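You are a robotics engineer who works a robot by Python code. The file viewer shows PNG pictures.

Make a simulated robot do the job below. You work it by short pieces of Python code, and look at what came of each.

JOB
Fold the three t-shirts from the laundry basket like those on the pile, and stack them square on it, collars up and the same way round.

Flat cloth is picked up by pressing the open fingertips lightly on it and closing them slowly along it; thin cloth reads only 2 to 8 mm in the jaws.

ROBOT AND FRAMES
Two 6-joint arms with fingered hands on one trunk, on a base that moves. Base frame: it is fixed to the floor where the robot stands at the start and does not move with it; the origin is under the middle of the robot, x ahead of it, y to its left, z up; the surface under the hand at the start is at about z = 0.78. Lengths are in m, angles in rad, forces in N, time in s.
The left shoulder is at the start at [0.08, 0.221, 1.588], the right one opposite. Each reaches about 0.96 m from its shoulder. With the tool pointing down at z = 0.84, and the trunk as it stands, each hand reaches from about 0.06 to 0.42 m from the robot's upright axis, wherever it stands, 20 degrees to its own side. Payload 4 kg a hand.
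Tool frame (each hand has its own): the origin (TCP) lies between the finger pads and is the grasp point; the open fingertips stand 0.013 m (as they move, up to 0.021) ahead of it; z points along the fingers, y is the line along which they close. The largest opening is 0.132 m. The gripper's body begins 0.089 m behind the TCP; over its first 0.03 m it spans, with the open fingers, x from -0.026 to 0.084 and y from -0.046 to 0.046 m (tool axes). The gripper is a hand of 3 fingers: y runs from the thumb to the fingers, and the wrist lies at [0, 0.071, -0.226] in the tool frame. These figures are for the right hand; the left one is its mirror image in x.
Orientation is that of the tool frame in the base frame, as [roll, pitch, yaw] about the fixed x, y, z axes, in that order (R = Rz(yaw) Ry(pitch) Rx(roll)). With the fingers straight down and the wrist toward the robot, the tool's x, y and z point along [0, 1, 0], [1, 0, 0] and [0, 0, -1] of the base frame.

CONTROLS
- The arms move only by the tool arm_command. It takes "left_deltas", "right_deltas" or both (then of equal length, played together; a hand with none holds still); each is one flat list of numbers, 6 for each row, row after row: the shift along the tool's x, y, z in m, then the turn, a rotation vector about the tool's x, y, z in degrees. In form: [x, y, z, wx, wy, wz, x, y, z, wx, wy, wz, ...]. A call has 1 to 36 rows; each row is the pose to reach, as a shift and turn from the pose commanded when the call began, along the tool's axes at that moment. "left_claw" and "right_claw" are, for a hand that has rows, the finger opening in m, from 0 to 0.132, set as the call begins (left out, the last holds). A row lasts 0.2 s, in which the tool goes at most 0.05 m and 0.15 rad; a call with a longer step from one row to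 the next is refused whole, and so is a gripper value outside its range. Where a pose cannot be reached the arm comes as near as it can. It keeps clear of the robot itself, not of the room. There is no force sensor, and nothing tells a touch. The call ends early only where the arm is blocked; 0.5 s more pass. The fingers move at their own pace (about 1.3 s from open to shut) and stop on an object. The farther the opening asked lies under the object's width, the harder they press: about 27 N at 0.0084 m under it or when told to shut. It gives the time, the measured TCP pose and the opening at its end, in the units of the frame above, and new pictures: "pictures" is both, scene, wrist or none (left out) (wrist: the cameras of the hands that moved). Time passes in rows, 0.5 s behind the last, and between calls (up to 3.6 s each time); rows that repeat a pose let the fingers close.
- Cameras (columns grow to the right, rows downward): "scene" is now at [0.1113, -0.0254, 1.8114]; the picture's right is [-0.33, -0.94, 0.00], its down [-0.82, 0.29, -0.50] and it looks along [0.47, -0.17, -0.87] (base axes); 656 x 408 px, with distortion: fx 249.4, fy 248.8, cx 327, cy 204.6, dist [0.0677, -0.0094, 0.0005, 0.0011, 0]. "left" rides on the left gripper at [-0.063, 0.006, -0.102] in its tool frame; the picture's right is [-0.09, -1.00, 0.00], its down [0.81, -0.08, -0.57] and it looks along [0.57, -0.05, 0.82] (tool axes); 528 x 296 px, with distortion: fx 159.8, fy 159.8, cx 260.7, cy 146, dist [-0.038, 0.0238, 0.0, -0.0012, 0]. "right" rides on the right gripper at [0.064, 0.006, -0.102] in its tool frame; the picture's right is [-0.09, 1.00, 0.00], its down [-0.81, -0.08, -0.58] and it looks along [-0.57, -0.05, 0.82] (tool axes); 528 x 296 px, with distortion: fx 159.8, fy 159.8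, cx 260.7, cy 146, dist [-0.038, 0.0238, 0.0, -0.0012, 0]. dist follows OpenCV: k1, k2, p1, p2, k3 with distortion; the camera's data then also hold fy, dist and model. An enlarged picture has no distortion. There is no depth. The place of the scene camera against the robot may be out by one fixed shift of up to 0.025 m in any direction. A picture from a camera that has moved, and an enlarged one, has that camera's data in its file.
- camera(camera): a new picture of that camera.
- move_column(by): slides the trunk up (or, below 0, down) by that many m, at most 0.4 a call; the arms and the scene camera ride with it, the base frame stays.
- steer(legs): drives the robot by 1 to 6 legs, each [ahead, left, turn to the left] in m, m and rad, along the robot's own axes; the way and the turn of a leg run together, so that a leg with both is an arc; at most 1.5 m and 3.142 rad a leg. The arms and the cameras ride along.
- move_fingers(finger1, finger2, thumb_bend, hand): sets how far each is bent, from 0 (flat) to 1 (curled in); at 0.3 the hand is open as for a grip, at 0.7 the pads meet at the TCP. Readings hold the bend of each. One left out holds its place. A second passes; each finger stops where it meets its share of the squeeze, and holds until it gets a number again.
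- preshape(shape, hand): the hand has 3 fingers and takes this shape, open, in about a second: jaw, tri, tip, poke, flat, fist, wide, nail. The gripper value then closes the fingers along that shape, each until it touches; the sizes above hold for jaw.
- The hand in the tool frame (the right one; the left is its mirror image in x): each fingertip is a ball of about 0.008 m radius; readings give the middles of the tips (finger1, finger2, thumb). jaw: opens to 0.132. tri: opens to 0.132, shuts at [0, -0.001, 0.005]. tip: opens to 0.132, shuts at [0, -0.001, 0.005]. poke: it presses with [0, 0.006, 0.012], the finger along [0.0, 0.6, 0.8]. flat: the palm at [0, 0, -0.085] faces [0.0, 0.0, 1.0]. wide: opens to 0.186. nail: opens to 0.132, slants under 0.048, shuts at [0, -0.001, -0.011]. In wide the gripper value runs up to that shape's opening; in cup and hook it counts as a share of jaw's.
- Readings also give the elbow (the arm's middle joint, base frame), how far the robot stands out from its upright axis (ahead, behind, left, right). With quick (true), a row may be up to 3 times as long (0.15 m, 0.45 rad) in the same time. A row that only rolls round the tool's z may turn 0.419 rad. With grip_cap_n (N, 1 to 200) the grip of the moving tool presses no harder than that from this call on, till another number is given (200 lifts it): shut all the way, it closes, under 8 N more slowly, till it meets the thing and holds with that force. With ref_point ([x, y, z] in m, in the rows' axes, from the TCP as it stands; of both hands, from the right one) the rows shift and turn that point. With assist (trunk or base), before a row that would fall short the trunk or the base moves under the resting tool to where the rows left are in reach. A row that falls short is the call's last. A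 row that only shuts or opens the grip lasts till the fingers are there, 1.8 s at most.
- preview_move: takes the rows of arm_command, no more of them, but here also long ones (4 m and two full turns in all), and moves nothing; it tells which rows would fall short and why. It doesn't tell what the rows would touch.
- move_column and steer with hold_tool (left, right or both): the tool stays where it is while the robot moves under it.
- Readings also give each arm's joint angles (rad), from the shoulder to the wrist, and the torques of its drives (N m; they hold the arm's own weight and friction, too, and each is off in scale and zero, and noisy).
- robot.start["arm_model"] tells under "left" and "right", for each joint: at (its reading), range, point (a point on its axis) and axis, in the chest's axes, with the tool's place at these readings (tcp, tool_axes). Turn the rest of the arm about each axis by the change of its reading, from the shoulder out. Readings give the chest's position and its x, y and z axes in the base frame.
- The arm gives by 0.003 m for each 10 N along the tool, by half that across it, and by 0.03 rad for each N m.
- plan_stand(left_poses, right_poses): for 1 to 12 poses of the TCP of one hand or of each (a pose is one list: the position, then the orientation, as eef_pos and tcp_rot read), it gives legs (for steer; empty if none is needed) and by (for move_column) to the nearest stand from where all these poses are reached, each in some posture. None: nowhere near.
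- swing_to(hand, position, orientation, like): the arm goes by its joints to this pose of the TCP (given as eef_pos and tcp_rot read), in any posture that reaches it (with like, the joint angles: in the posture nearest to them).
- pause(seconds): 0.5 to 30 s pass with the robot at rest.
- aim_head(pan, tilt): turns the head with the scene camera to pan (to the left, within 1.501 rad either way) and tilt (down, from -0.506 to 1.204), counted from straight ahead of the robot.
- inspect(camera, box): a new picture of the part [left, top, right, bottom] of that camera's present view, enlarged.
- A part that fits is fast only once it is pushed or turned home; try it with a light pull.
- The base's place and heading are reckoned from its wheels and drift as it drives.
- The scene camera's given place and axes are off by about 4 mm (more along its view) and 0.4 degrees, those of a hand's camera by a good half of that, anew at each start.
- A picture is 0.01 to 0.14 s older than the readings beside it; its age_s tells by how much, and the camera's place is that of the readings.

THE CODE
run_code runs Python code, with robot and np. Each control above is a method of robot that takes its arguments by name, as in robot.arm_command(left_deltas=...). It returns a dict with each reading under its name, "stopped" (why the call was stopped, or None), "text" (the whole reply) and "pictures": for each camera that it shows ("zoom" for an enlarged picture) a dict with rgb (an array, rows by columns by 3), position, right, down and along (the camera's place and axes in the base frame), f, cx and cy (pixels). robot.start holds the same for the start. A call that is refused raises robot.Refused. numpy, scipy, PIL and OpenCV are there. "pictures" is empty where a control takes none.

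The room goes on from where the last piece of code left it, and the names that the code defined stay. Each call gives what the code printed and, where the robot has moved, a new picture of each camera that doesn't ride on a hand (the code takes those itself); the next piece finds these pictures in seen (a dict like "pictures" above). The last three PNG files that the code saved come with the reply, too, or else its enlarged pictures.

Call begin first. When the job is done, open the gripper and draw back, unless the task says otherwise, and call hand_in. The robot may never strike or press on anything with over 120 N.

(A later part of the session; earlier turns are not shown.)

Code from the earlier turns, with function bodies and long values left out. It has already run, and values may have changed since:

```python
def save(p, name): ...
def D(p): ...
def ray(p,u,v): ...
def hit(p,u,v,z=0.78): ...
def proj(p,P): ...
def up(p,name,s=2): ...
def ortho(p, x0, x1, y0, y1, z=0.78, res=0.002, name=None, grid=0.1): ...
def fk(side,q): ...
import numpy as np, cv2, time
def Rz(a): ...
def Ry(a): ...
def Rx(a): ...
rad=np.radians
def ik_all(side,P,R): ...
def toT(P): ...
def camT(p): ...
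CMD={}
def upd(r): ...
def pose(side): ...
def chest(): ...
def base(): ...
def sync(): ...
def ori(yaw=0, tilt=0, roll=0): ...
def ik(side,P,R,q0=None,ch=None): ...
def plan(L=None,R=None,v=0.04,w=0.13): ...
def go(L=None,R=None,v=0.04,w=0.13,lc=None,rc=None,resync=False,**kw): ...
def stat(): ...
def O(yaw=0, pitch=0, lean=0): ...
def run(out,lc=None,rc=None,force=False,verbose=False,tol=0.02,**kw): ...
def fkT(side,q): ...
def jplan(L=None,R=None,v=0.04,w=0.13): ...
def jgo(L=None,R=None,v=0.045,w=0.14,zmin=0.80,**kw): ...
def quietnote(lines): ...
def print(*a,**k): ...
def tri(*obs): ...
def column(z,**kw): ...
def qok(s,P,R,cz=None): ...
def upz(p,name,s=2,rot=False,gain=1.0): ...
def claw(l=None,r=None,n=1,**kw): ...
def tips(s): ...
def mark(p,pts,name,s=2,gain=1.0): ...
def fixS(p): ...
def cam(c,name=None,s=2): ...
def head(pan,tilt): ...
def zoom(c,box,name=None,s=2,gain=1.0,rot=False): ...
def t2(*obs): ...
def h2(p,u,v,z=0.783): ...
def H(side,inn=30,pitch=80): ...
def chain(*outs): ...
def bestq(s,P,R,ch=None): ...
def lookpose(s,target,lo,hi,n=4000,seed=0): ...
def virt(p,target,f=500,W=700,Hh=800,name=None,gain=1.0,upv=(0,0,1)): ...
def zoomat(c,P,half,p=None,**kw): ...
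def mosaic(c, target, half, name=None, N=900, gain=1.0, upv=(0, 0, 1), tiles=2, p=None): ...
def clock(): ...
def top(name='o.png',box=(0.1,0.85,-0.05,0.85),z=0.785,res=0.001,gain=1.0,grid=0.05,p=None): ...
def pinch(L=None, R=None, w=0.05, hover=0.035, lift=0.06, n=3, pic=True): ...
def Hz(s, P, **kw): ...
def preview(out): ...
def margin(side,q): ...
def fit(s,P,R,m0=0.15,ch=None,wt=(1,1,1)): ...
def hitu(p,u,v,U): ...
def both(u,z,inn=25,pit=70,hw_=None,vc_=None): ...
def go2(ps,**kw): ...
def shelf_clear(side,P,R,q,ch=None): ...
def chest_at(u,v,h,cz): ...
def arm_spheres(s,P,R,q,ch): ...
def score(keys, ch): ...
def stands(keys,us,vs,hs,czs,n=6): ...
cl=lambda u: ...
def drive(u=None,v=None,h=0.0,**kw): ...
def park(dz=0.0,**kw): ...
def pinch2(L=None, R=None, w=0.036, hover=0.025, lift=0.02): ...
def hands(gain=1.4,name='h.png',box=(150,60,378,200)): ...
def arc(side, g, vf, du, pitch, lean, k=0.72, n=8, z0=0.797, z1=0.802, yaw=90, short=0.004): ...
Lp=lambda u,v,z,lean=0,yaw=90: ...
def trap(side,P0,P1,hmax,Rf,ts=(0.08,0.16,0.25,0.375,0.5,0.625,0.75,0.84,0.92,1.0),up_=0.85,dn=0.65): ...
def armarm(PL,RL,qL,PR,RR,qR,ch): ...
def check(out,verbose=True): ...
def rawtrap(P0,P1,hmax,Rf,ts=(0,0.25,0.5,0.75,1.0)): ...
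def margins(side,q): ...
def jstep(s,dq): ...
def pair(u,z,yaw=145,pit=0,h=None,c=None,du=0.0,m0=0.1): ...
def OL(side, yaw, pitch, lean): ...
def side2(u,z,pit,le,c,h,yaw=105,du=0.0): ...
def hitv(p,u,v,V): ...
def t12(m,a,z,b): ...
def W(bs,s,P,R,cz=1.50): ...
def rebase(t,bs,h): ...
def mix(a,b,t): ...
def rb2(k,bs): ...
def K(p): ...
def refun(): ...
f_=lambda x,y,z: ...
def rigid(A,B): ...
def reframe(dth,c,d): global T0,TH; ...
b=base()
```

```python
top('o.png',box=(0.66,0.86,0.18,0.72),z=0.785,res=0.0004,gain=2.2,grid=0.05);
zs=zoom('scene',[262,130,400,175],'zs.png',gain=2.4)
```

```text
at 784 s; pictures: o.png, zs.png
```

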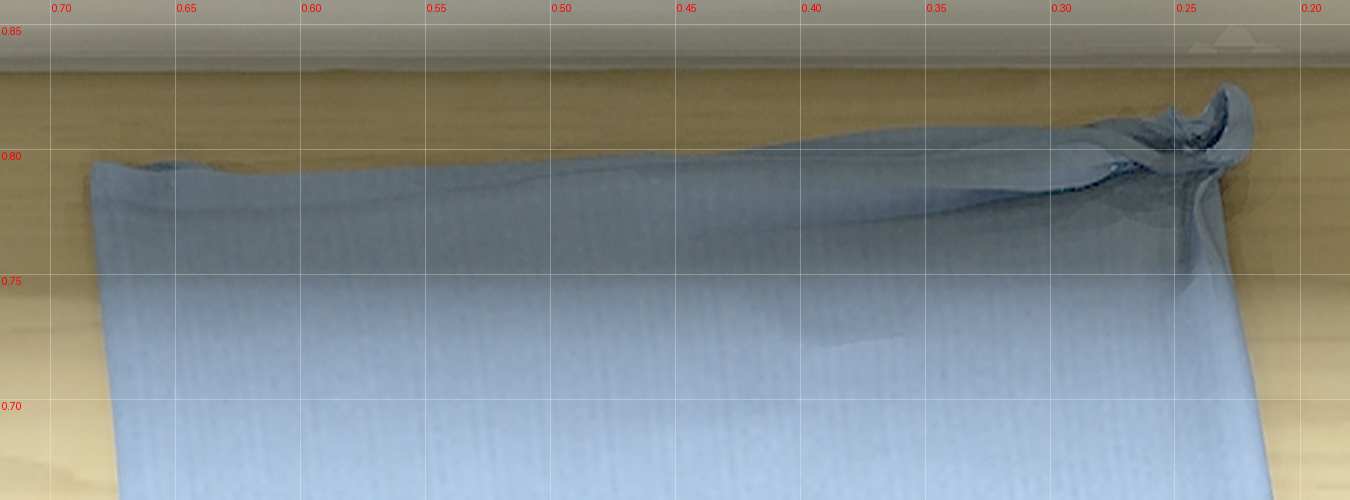

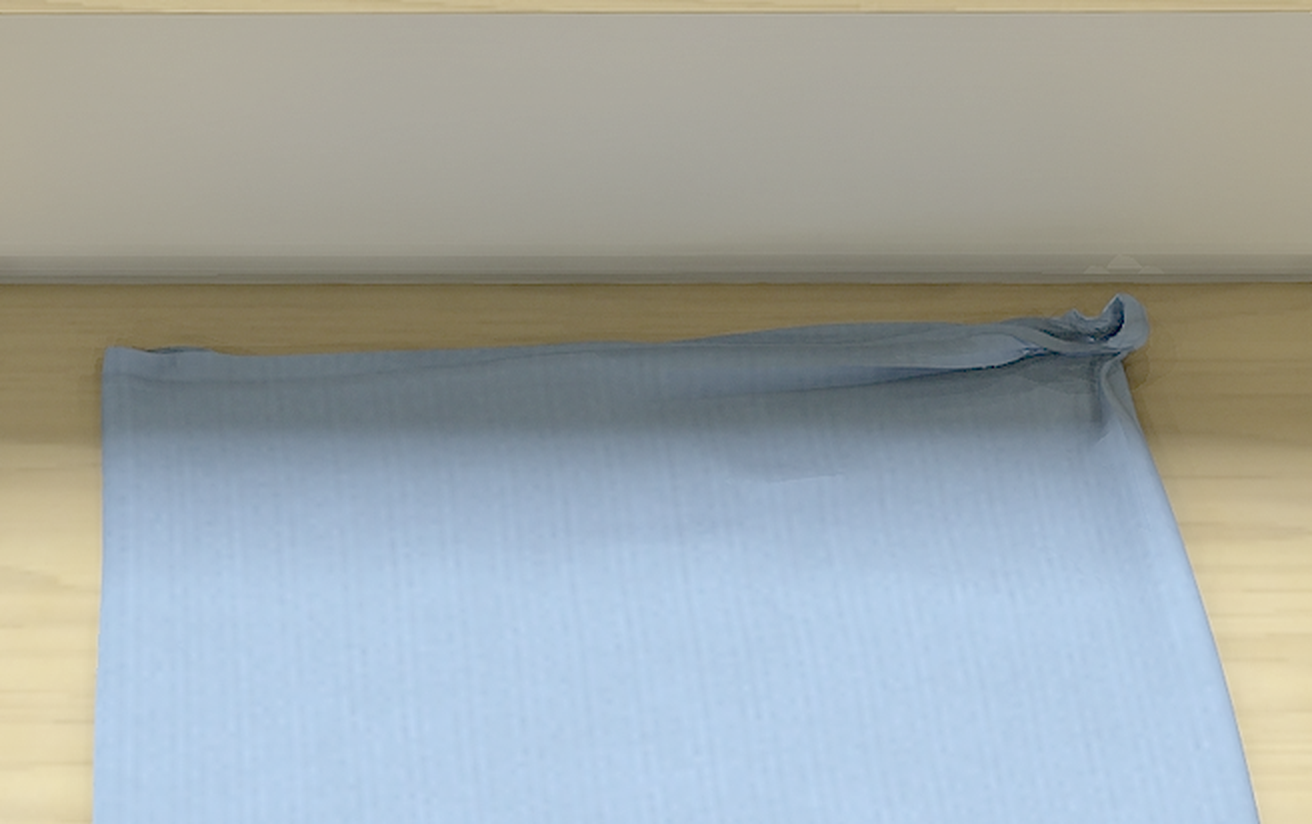

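```python
drive(-0.14,0.44,0.0); column(1.45)
zz=top('o.png',box=(0.08,0.5,0.05,0.85),gain=1.2)
print(base())
```

```text
[-0.13441014  0.44122973  0.00301378]
at 787 s; pictures: scene, o.png
```

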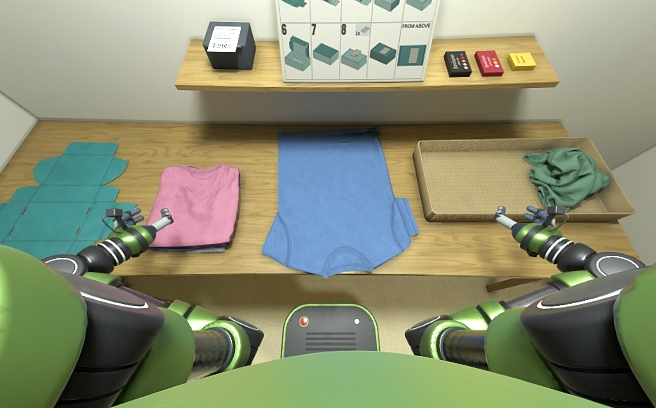

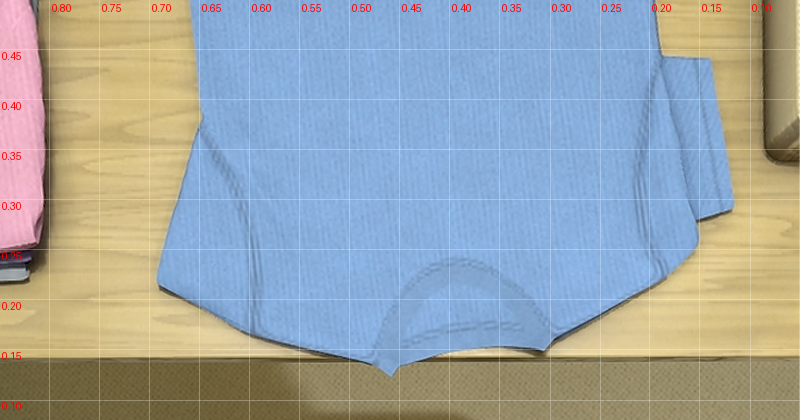

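```python
g=np.array([0.238,0.668,0.7955]); Rl=O(80,0,0)
jgo(L=(g+[0,0.02,0.08],Rl),lc=0.04)
pinch2(L=(g,Rl,(0.17,0.985)),w=0.04,lift=0)
go(L=[(g+[0.005,-0.02,0.04],Rl),(g+[0.015,-0.06,0.07],Rl),(g+[0.03,-0.11,0.05],Rl),(g+[0.035,-0.14,0.02],Rl)],v=0.025)
cam('left','l.png'); top('o.png',box=(0.08,0.5,0.35,0.85),res=0.0006,gain=1.2);
```

```text
Traceback (most recent call last):
  File "code176", line 2, in <module>
    jgo(L=(g+[0,0.02,0.08],Rl),lc=0.04)
    ~~~^^^^^^^^^^^^^^^^^^^^^^^^^^^^^^^^
  File "code9", line 45, in jgo
    o=jplan(L,R,v,w)
  File "code9", line 30, in jplan
    if not sols: raise RuntimeError('no ik '+s+str([(q.round(2),margin(s,q)) for q in ik_all(s,C.T@(np.array(t[0])-c0),C.T@t[1])[:2]]))
                 ^^^^^^^^^^^^^^^^^^^^^^^^^^^^^^^^^^^^^^^^^^^^^^^^^^^^^^^^^^^^^^^^^^^^^^^^^^^^^^^^^^^^^^^^^^^^^^^^^^^^^^^^^^^^^^^^^^^^^^
RuntimeError: no ik left[(array([ 0.29, -0.15,  0.  ,  1.91, -2.45,  2.02, -1.82]), (np.float64(-0.012015557314266179), 5)), (array([ 0.29, -0.15,  0.  ,  1.91,  0.69, -2.02,  1.32]), (np.float64(-0.012015557314266179), 5))]
at 787 s; pictures: none, as the robot has not moved
```

```python
Rl=O(88,6,0)
fl=lambda P,R=None:fit('left',P,Rl if R is None else R,m0=0.1)
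jgo(L=fl(g+[0,0.02,0.08]),lc=0.04)
pinch2(L=(g,Rl,(0.05,0.998)),w=0.04,lift=0)
go(L=[fl(g+[0.005,-0.02,0.04]),fl(g+[0.015,-0.06,0.07]),fl(g+[0.03,-0.11,0.05]),fl(g+[0.035,-0.14,0.02])],v=0.025)
cam('left','l.png'); top('o.png',box=(0.08,0.5,0.35,0.85),res=0.0006,gain=1.2);
```

```text
left down [-0.0008 -0.0001  0.0022] 0.04
left shut 0.0 [0.7, 0.7, 0.7]
at 796 s; pictures: scene, l.png, o.png
```

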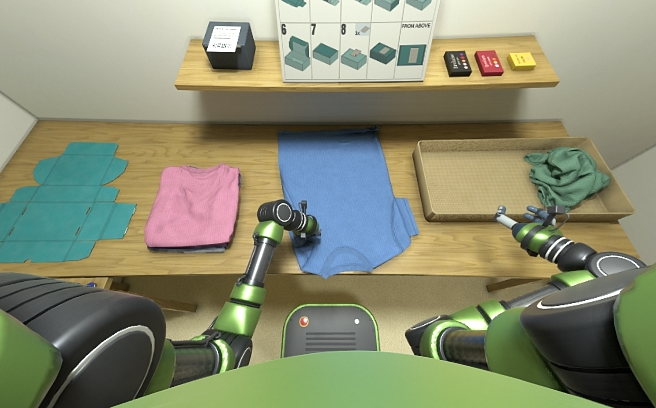

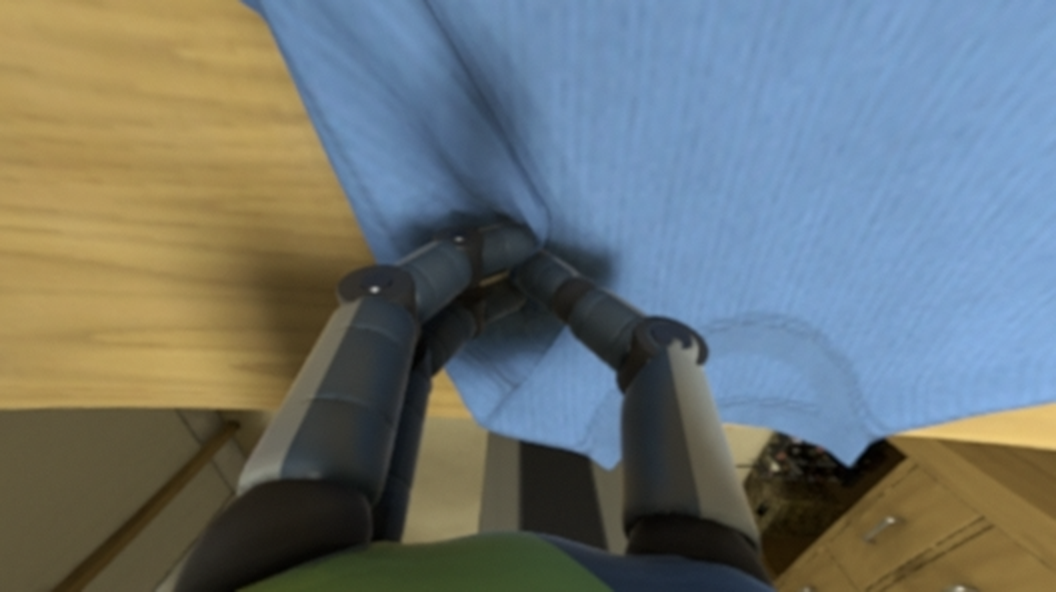

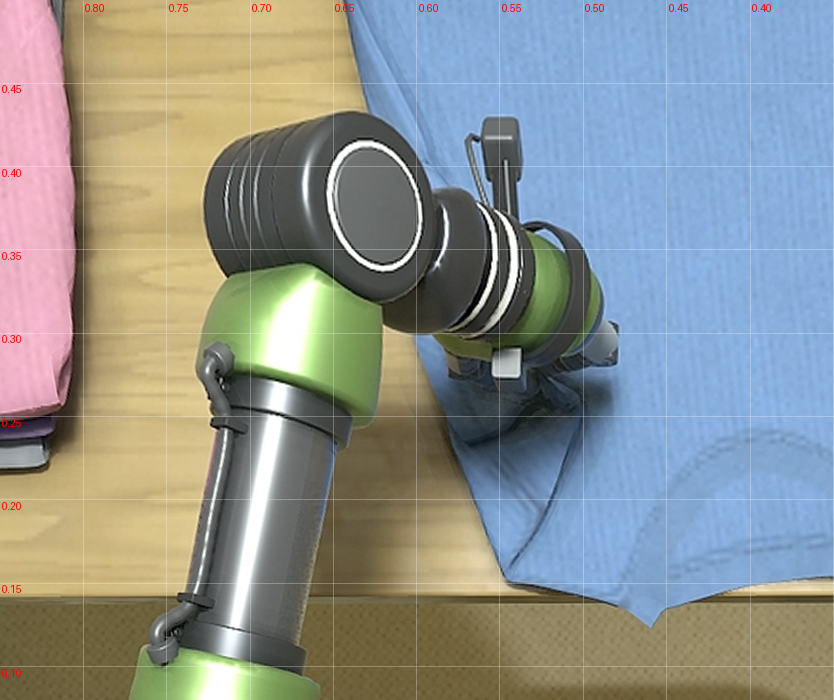

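```python
claw(l=0.03,n=2)
P=CMD['left'][0]
go(L=[fl(P+[0,0,0.05]),fl([0.28,0.72,0.93],O(90,15,0))],v=[0.02,0.045])
cam('left','l.png'); top('o.png',box=(0.08,0.5,0.35,0.85),res=0.0005,gain=1.2);
```

```text
at 799 s; pictures: scene, l.png, o.png
```

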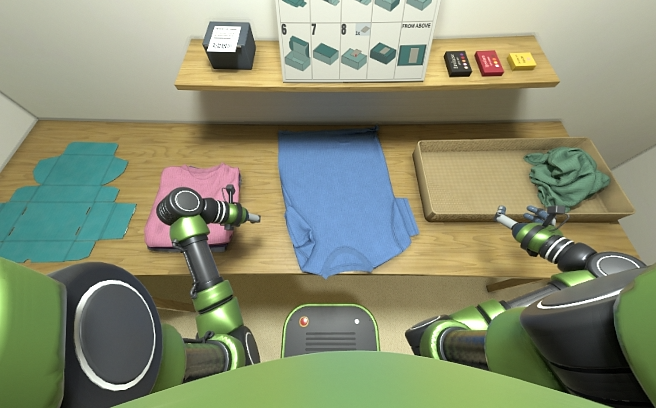

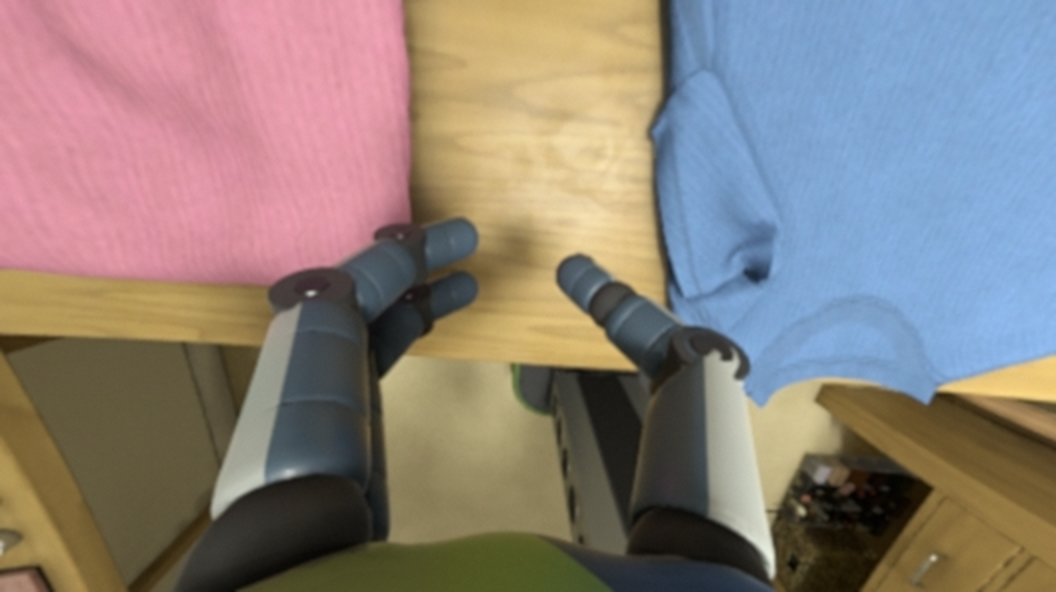

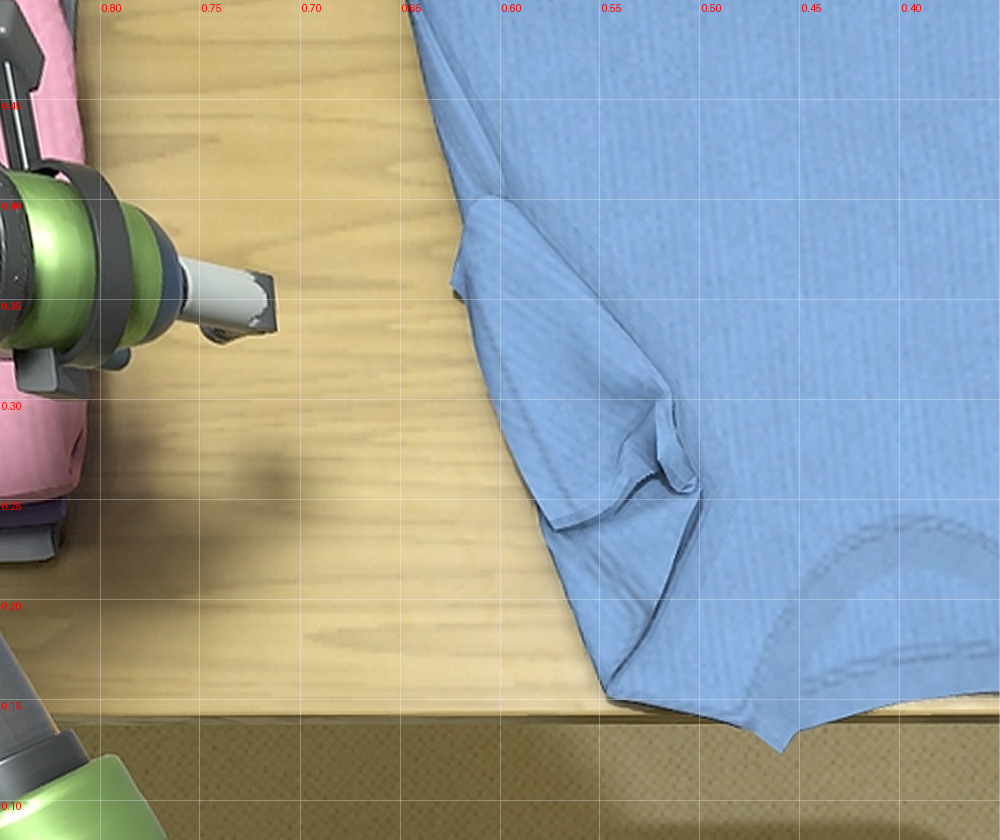

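```python
Rl=O(108,4,0); g=np.array([0.262,0.568,0.8025])
go(L=fl(g+[-0.006,0.017,0.06]),lc=0.036)
cam('left','l0.png')
pinch2(L=(g,Rl,(-0.31,0.95)),w=0.036,lift=0.0)
go(L=[fl(g+[0,0.01,0.02]),fl(g+[0,0.04,0.045])],v=0.015)
cam('left','l.png'); top('o.png',box=(0.08,0.5,0.35,0.85),res=0.0005,gain=1.2);
```

```text
left down [ 0.0007 -0.0008  0.001 ] 0.0368
left shut 0.0 [0.7, 0.7, 0.7]
at 806 s; pictures: scene, l0.png, l.png, o.png
```

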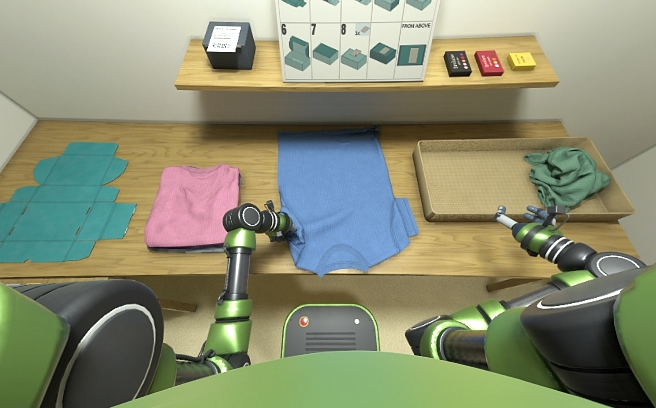

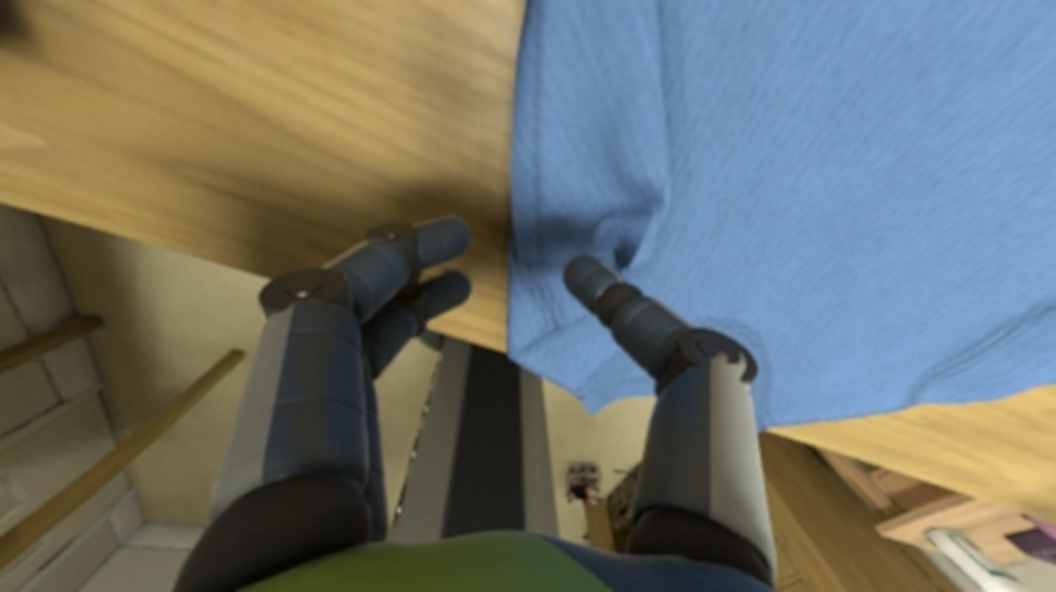

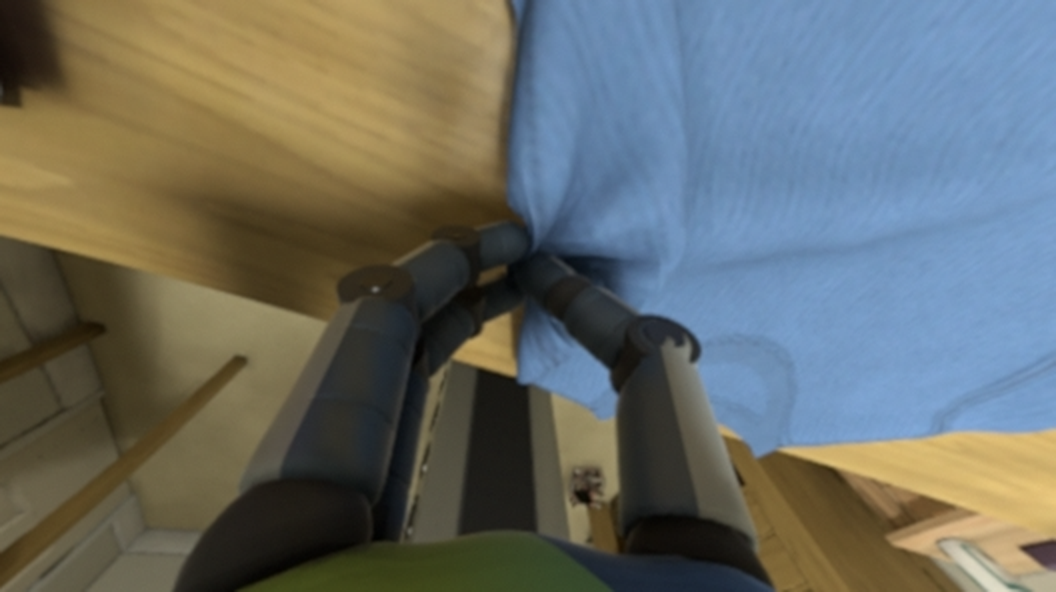

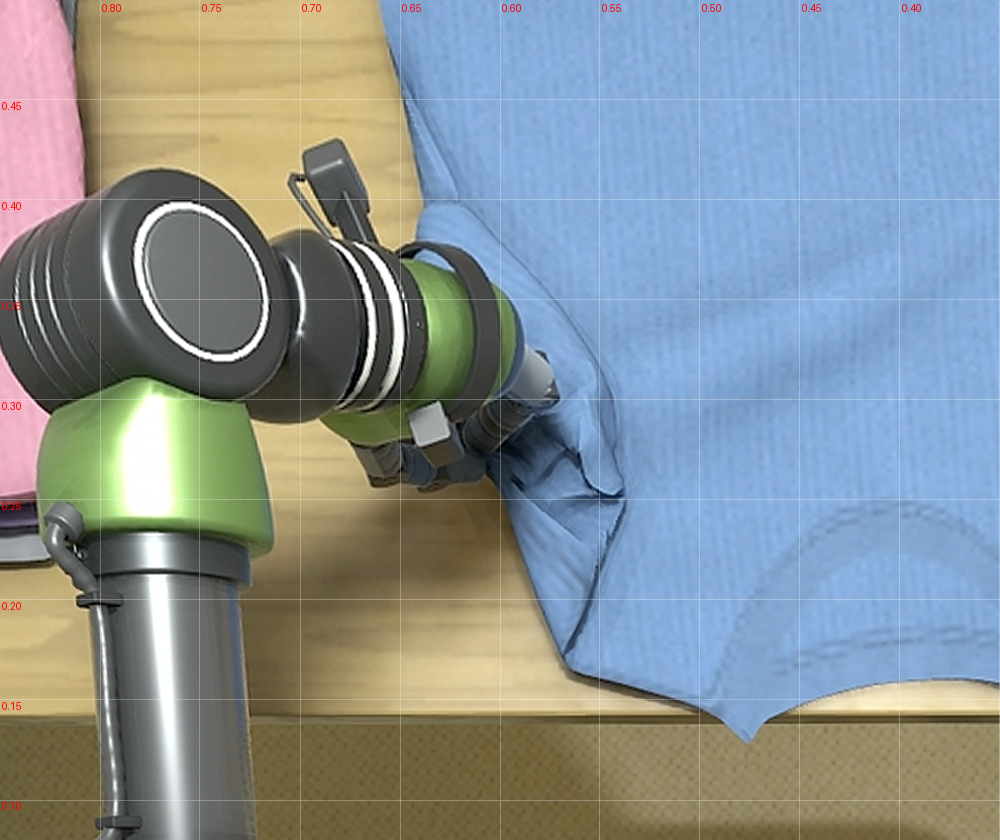

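```python
P=CMD['left'][0]
go(L=[fl([P[0]-0.004,P[1]+0.012,0.812])],v=0.015)
claw(l=0.034,n=2)
P=CMD['left'][0]
go(L=[fl(P+[0,0.01,0.05]),fl([0.28,0.74,0.93],O(90,15,0))],v=[0.02,0.045])
cam('left','l.png'); top('o.png',box=(0.08,0.5,0.35,0.85),res=0.0005,gain=1.2);
```

```text
at 811 s; pictures: scene, l.png, o.png
```

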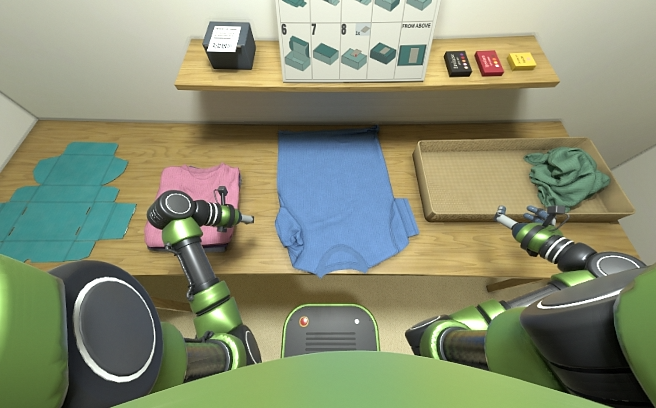

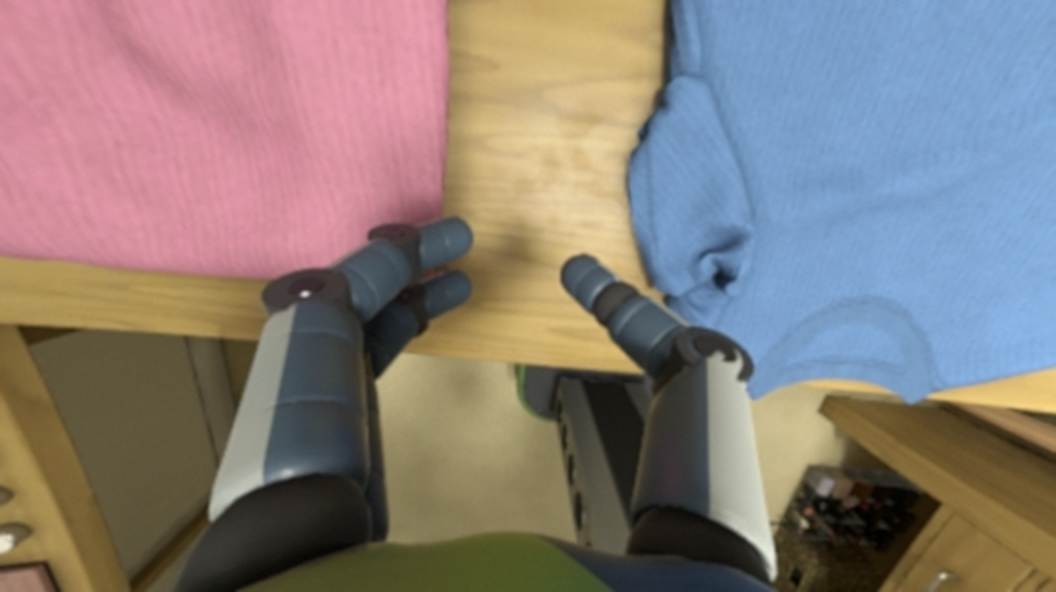

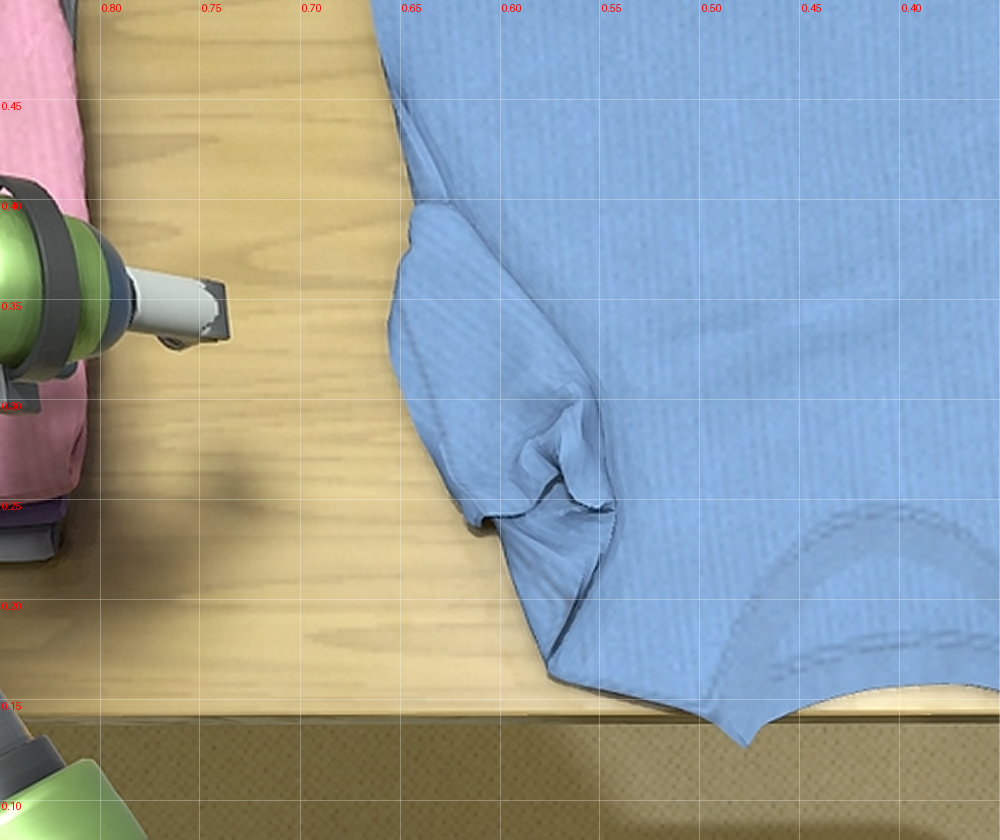

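```python
top('o.png',box=(0.1,0.5,0.05,0.40),res=0.0005,gain=1.2);
```

```text
at 811 s; pictures: o.png
```

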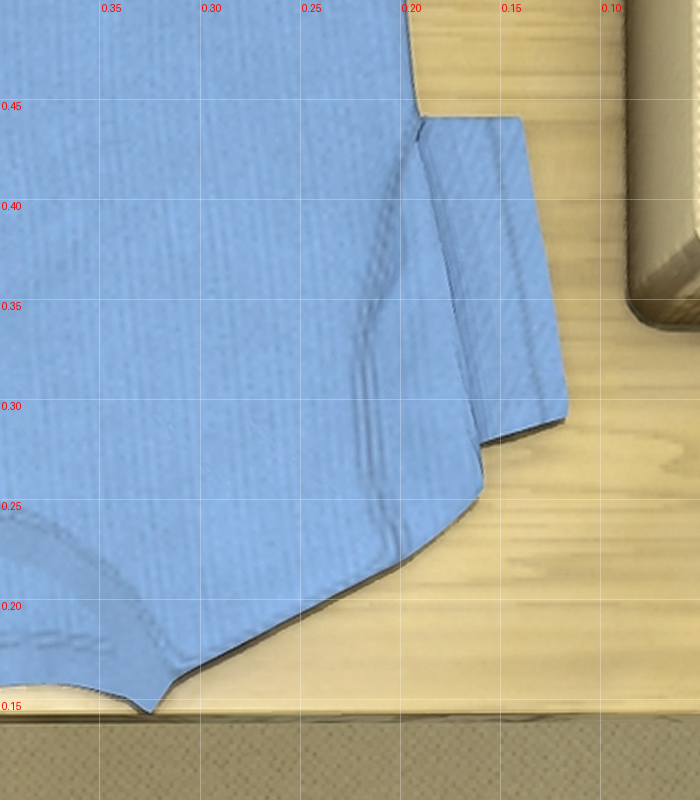

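```python
Rl=O(118,4,0); gl=np.array([0.268,0.617,0.7985]); Rr_=O(-125,8,0); gr=np.array([0.310,0.140,0.7945])
fr=lambda P,R=None:fit('right',P,Rr_ if R is None else R,m0=0.1)
go(L=fl(gl+[-0.008,0.016,0.07]),lc=0.036)
jgo(R=fr(gr+[-0.012,-0.016,0.10]),rc=0.04)
pinch2(L=(gl,Rl,(-0.47,0.88)),R=(gr,Rr_,(-0.57,-0.82)),w=0.038,lift=0.0)
go(L=[fl(gl+[0,0.005,0.03]),fl(gl+[0,0.04,0.08]),fl([0.275,0.71,0.88])],R=[fr(gr+[0,0,0.02]),fr(gr+[-0.005,-0.01,0.045]),fr([0.30,0.12,0.85])],v=0.02)
hands(); top('o.png',box=(0.08,0.6,0.02,0.86),res=0.0008,gain=1.2);
```

```text
left down [-0.0003  0.0011  0.0003] 0.0377
right down [0.001  0.0001 0.0024] 0.0383
left shut 0.0002 [0.71, 0.7, 0.7]
right shut 0.0 [0.7, 0.65, 0.7]
at 822 s; pictures: scene, h.png, o.png
```

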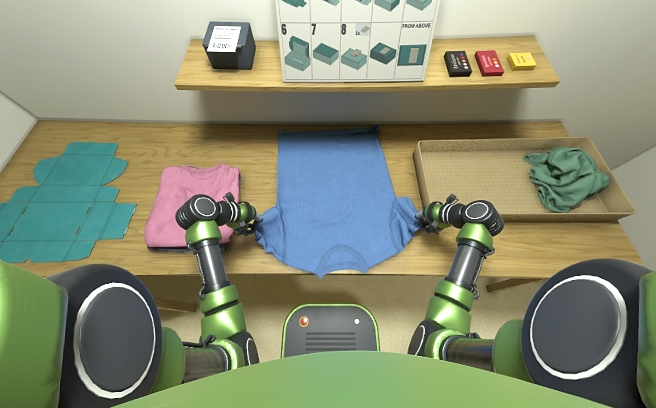

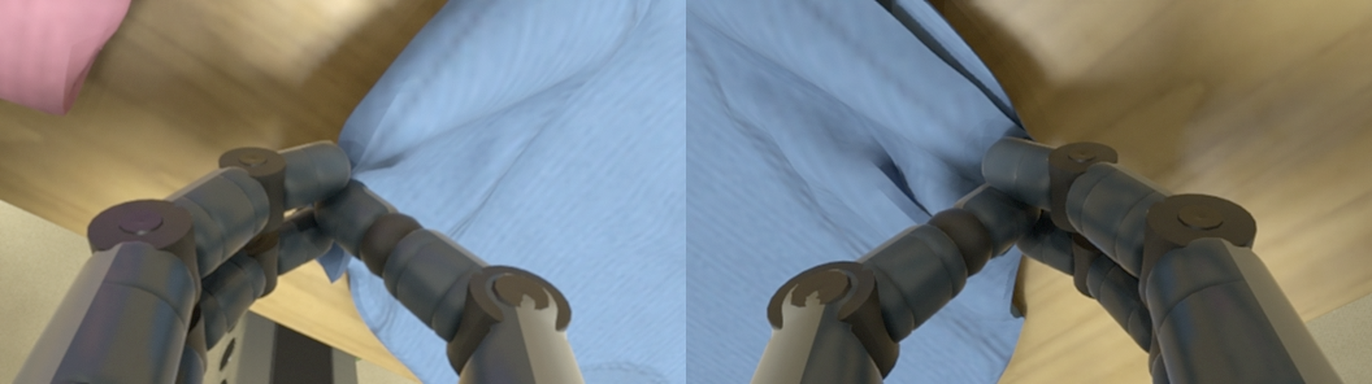

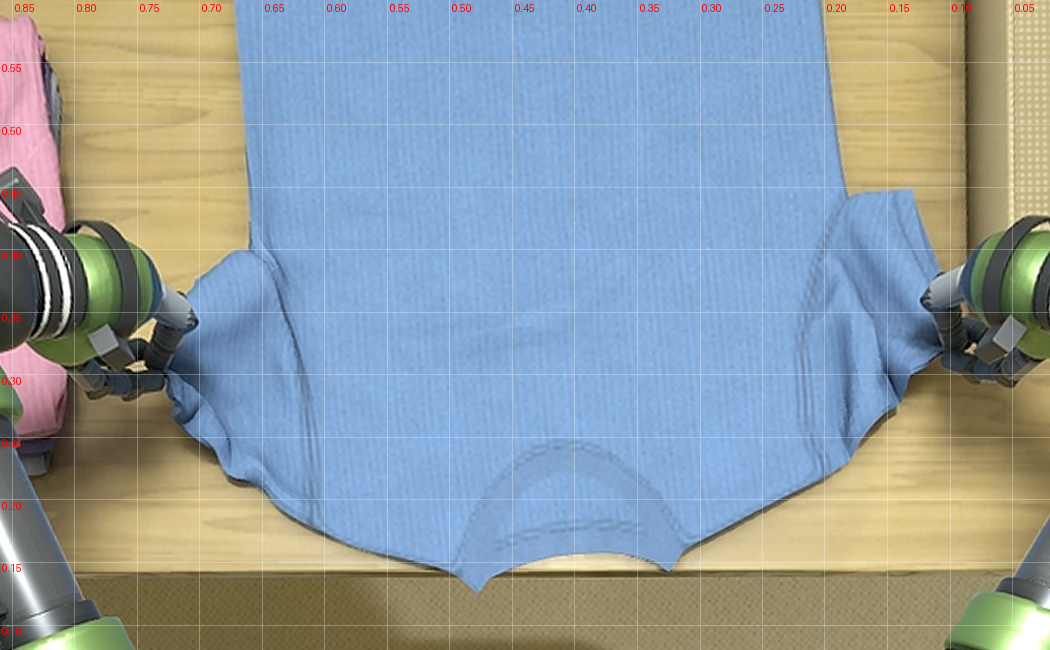

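```python
Rl2=O(125,4,8)
go(L=[fl([0.278,0.745,0.855],Rl2),fl([0.280,0.758,0.825],Rl2)],R=[fr([0.292,0.108,0.84]),fr([0.285,0.103,0.82])],v=0.012)
top('o.png',box=(0.08,0.86,0.02,0.86),res=0.0008,gain=1.2); hands()
```

```text
at 828 s; pictures: scene, o.png, h.png
```

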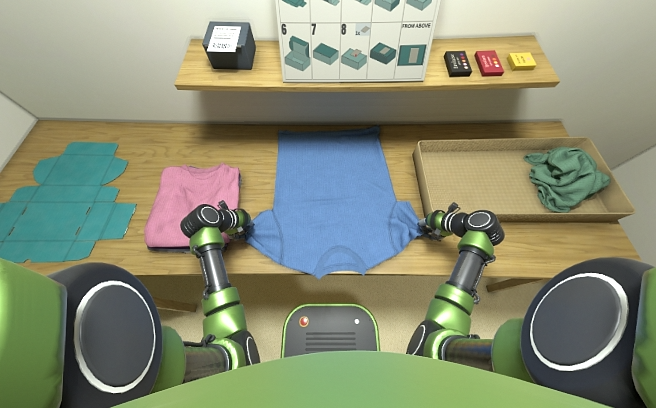

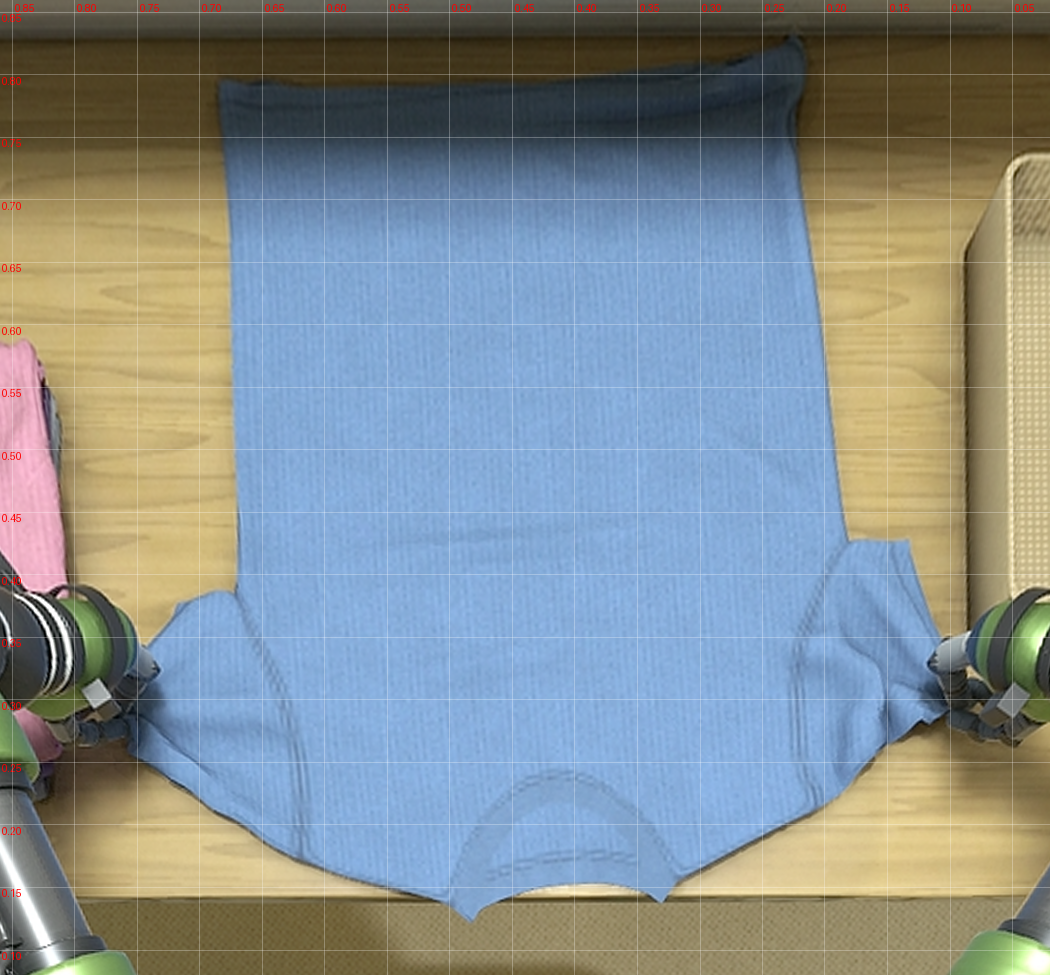

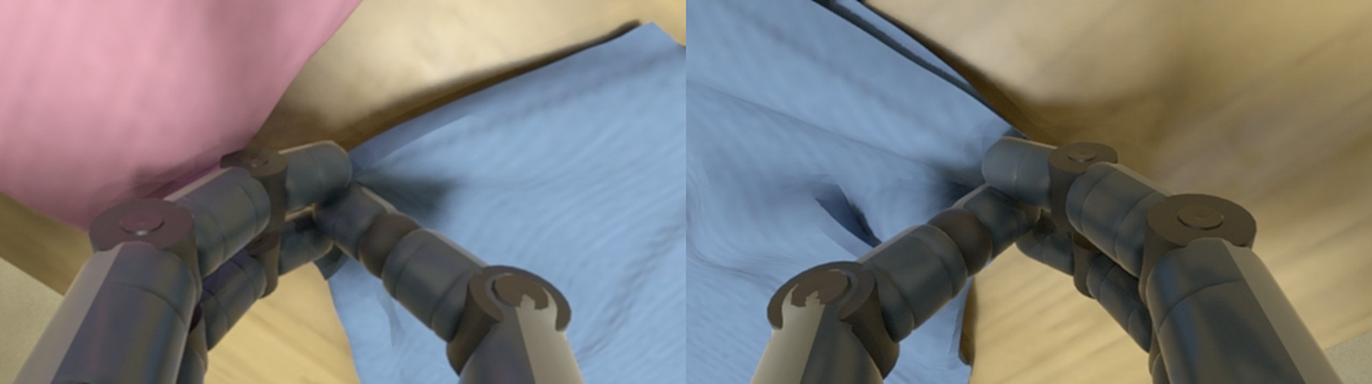

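```python
go(L=[fl([0.280,0.762,0.822],Rl2),fl([0.280,0.760,0.812],Rl2)],R=[fr([0.283,0.080,0.818]),fr([0.285,0.078,0.81])],v=0.008)
claw(0.026,0.03,n=2)
go(L=[fl([0.278,0.762,0.87],Rl2),fl([0.28,0.78,0.96],O(100,15,0))],R=[fr([0.28,0.072,0.87]),fr([0.26,0.04,0.96],O(-100,15,0))],v=[0.02,0.045])
park()
top('o.png',box=(0.08,0.86,0.02,0.86),res=0.0008,gain=1.2);
```

```text
at 835 s; pictures: scene, o.png
```

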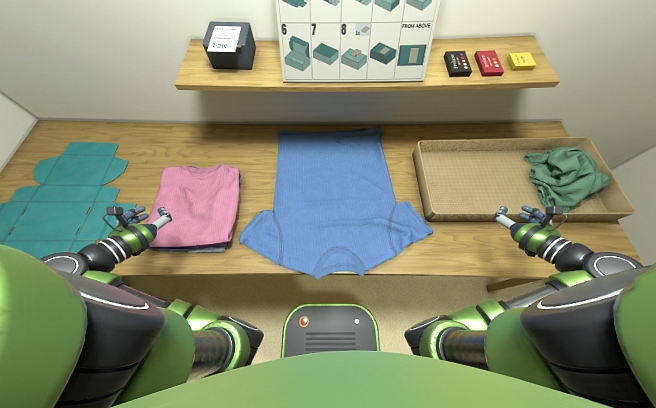

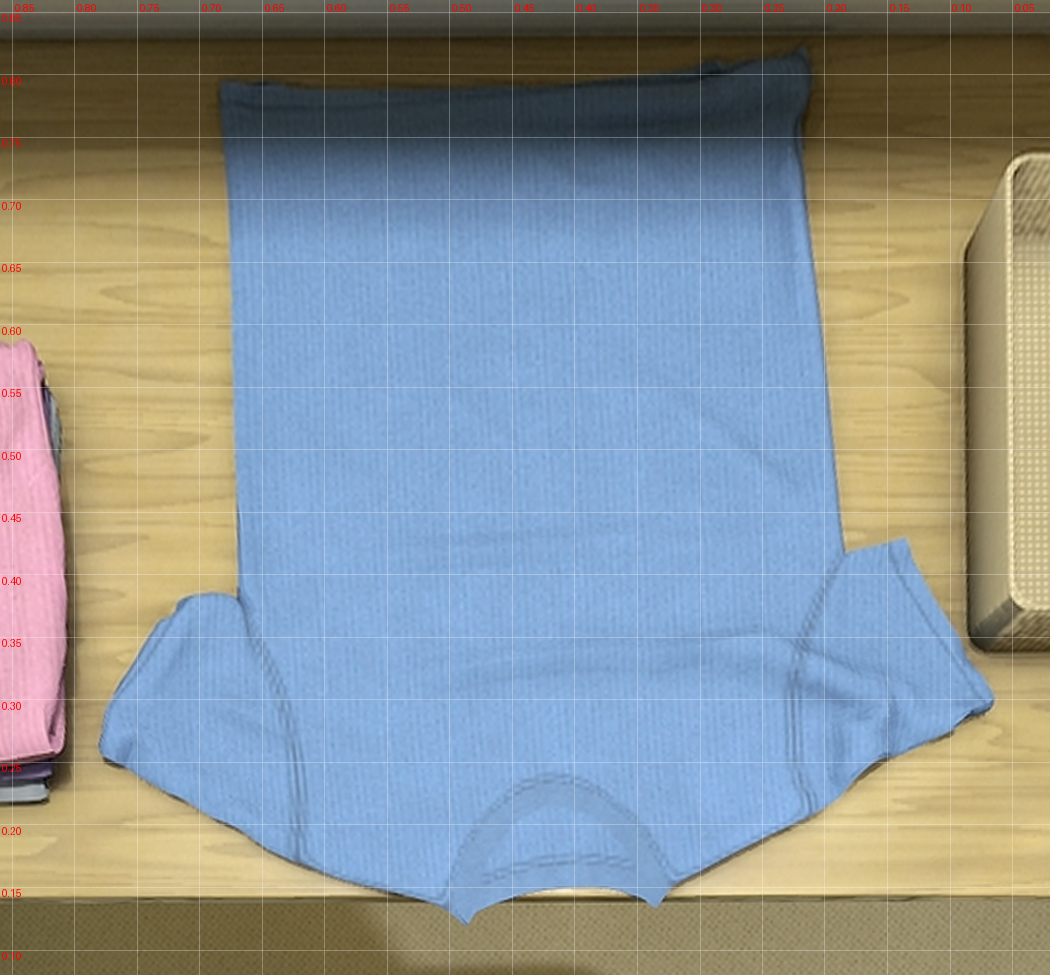

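```python
column(1.43)
jgo(L=fit('left',[0.22,0.86,1.03],O(100,45)),R=fit('right',[0.22,0.10,1.03],O(-100,45)))
drive(0.04,0.54,rad(15)); stat()
p=head(-0.35,1.15); top('o.png',box=(0.08,0.86,0.02,0.86),res=0.0008,gain=1.2);
```

```text
left [0.276  1.0329 1.0302] err [0. 0. 0.] ang 0.0 w 0.0263 q [ 1.18 -0.35  0.    2.34  1.17 -1.87  0.88]
right [0.4716 0.2952 1.0293] err [0. 0. 0.] ang 0.0 w 0.031 q [ 1.23 -0.42  0.    2.26  1.52 -1.91  1.17]
base [0.041 0.537 0.266] chest z 1.434 t 840.5
at 842 s; pictures: scene, o.png
```

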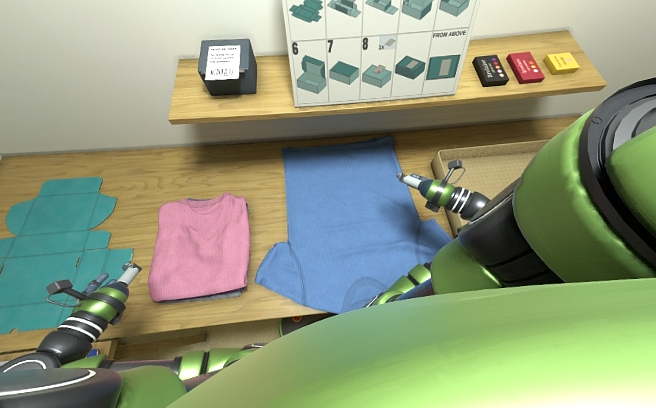

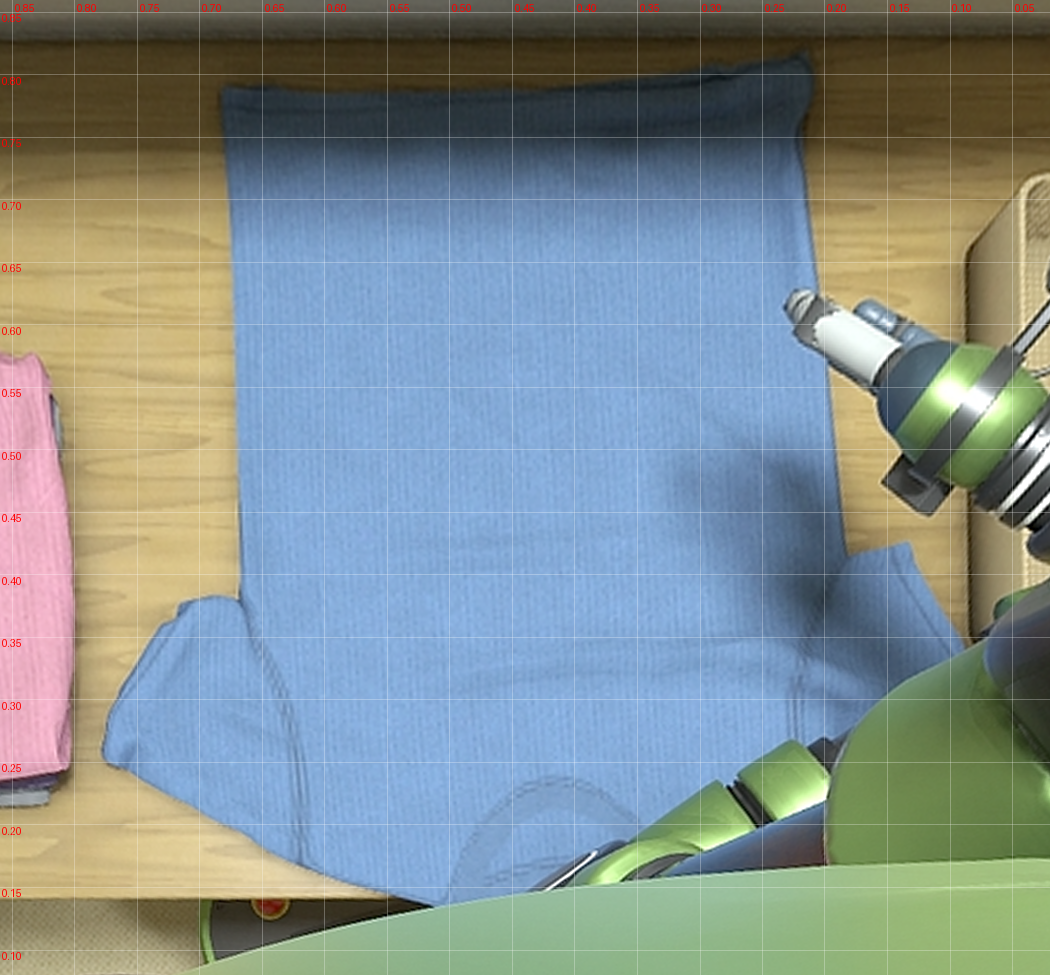

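```python
gN=np.array([0.262,0.750,0.7945]); gF=np.array([0.752,0.660,0.7945])
eN=np.array([0.283,0.385,0.808]); eF=np.array([0.762,0.497,0.804])
for y0,y1 in ((154,154),(154,120),(154,175),(140,100)):
    N=rawtrap(gN,eN,0.085,lambda t,s:O(y0+(y1-y0)*t,0,10*s)); F=rawtrap(gF,eF,0.04,lambda t,s:O(-90,10+12*s+6*t,10*s))
    print(y0,y1,[np.round(score([k],chest()),2).tolist() for k in zip(N,F)])
```

```text
154 154 [[-9, -9, -9], [0.06, 0.03, 0.14], [0.29, 0.03, 0.06], [0.44, 0.03, 0.01], [0.36, 0.02, 0.04]]
154 120 [[-9, -9, -9], [-0.12, 0.03, 0.14], [-0.06, 0.03, 0.06], [-0.07, 0.03, 0.01], [-0.13, 0.02, 0.03]]
154 175 [[-9, -9, -9], [0.2, 0.03, 0.14], [0.45, 0.03, 0.06], [0.42, 0.03, 0.01], [0.34, 0.02, 0.04]]
140 100 [[-9, -9, -9], [0.27, 0.03, 0.14], [0.15, 0.03, 0.06], [0.2, 0.03, 0.01], [0.38, 0.02, 0.02]]
at 842 s; pictures: none, as the robot has not moved
```

```python
N=rawtrap(gN,eN,0.085,lambda t,s:O(154+10*t,0,10*s)); F=rawtrap(gF,eF,0.04,lambda t,s:O(-90,10+12*s+6*t,10*s))
print(bestq('left',*N[0]),bestq('right',*F[0]))
res=stands(list(zip(N,F)),[0.04,0.07,0.10],[0.48,0.54,0.60],[15,25,35],[1.38,1.43],n=8)
```

```text
(array([-0.18785413, -0.63102069,  0.        ,  2.04877315,  0.45329155, -0.84058558,  2.40542723]), np.float64(0.24164415805656186)) (None, -9)
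[ 0.038  0.07   0.48  35.     1.43   0.038  0.014  0.008]
[ 0.028  0.04   0.48  35.     1.43   0.038  0.014  0.006]
[ 0.022  0.07   0.54  15.     1.43   0.264  0.014  0.004]
[ 0.021  0.1    0.54  15.     1.43   0.253  0.014  0.004]
[-0.006  0.04   0.48  25.     1.38  -0.006  0.014  0.002]
[-0.018  0.04   0.48  25.     1.43  -0.018  0.014  0.025]
[-0.019  0.1    0.48  35.     1.43  -0.019  0.014  0.01 ]
[-0.036  0.04   0.54  15.     1.43  -0.036  0.005  0.008]
at 842 s; pictures: none, as the robot has not moved
```

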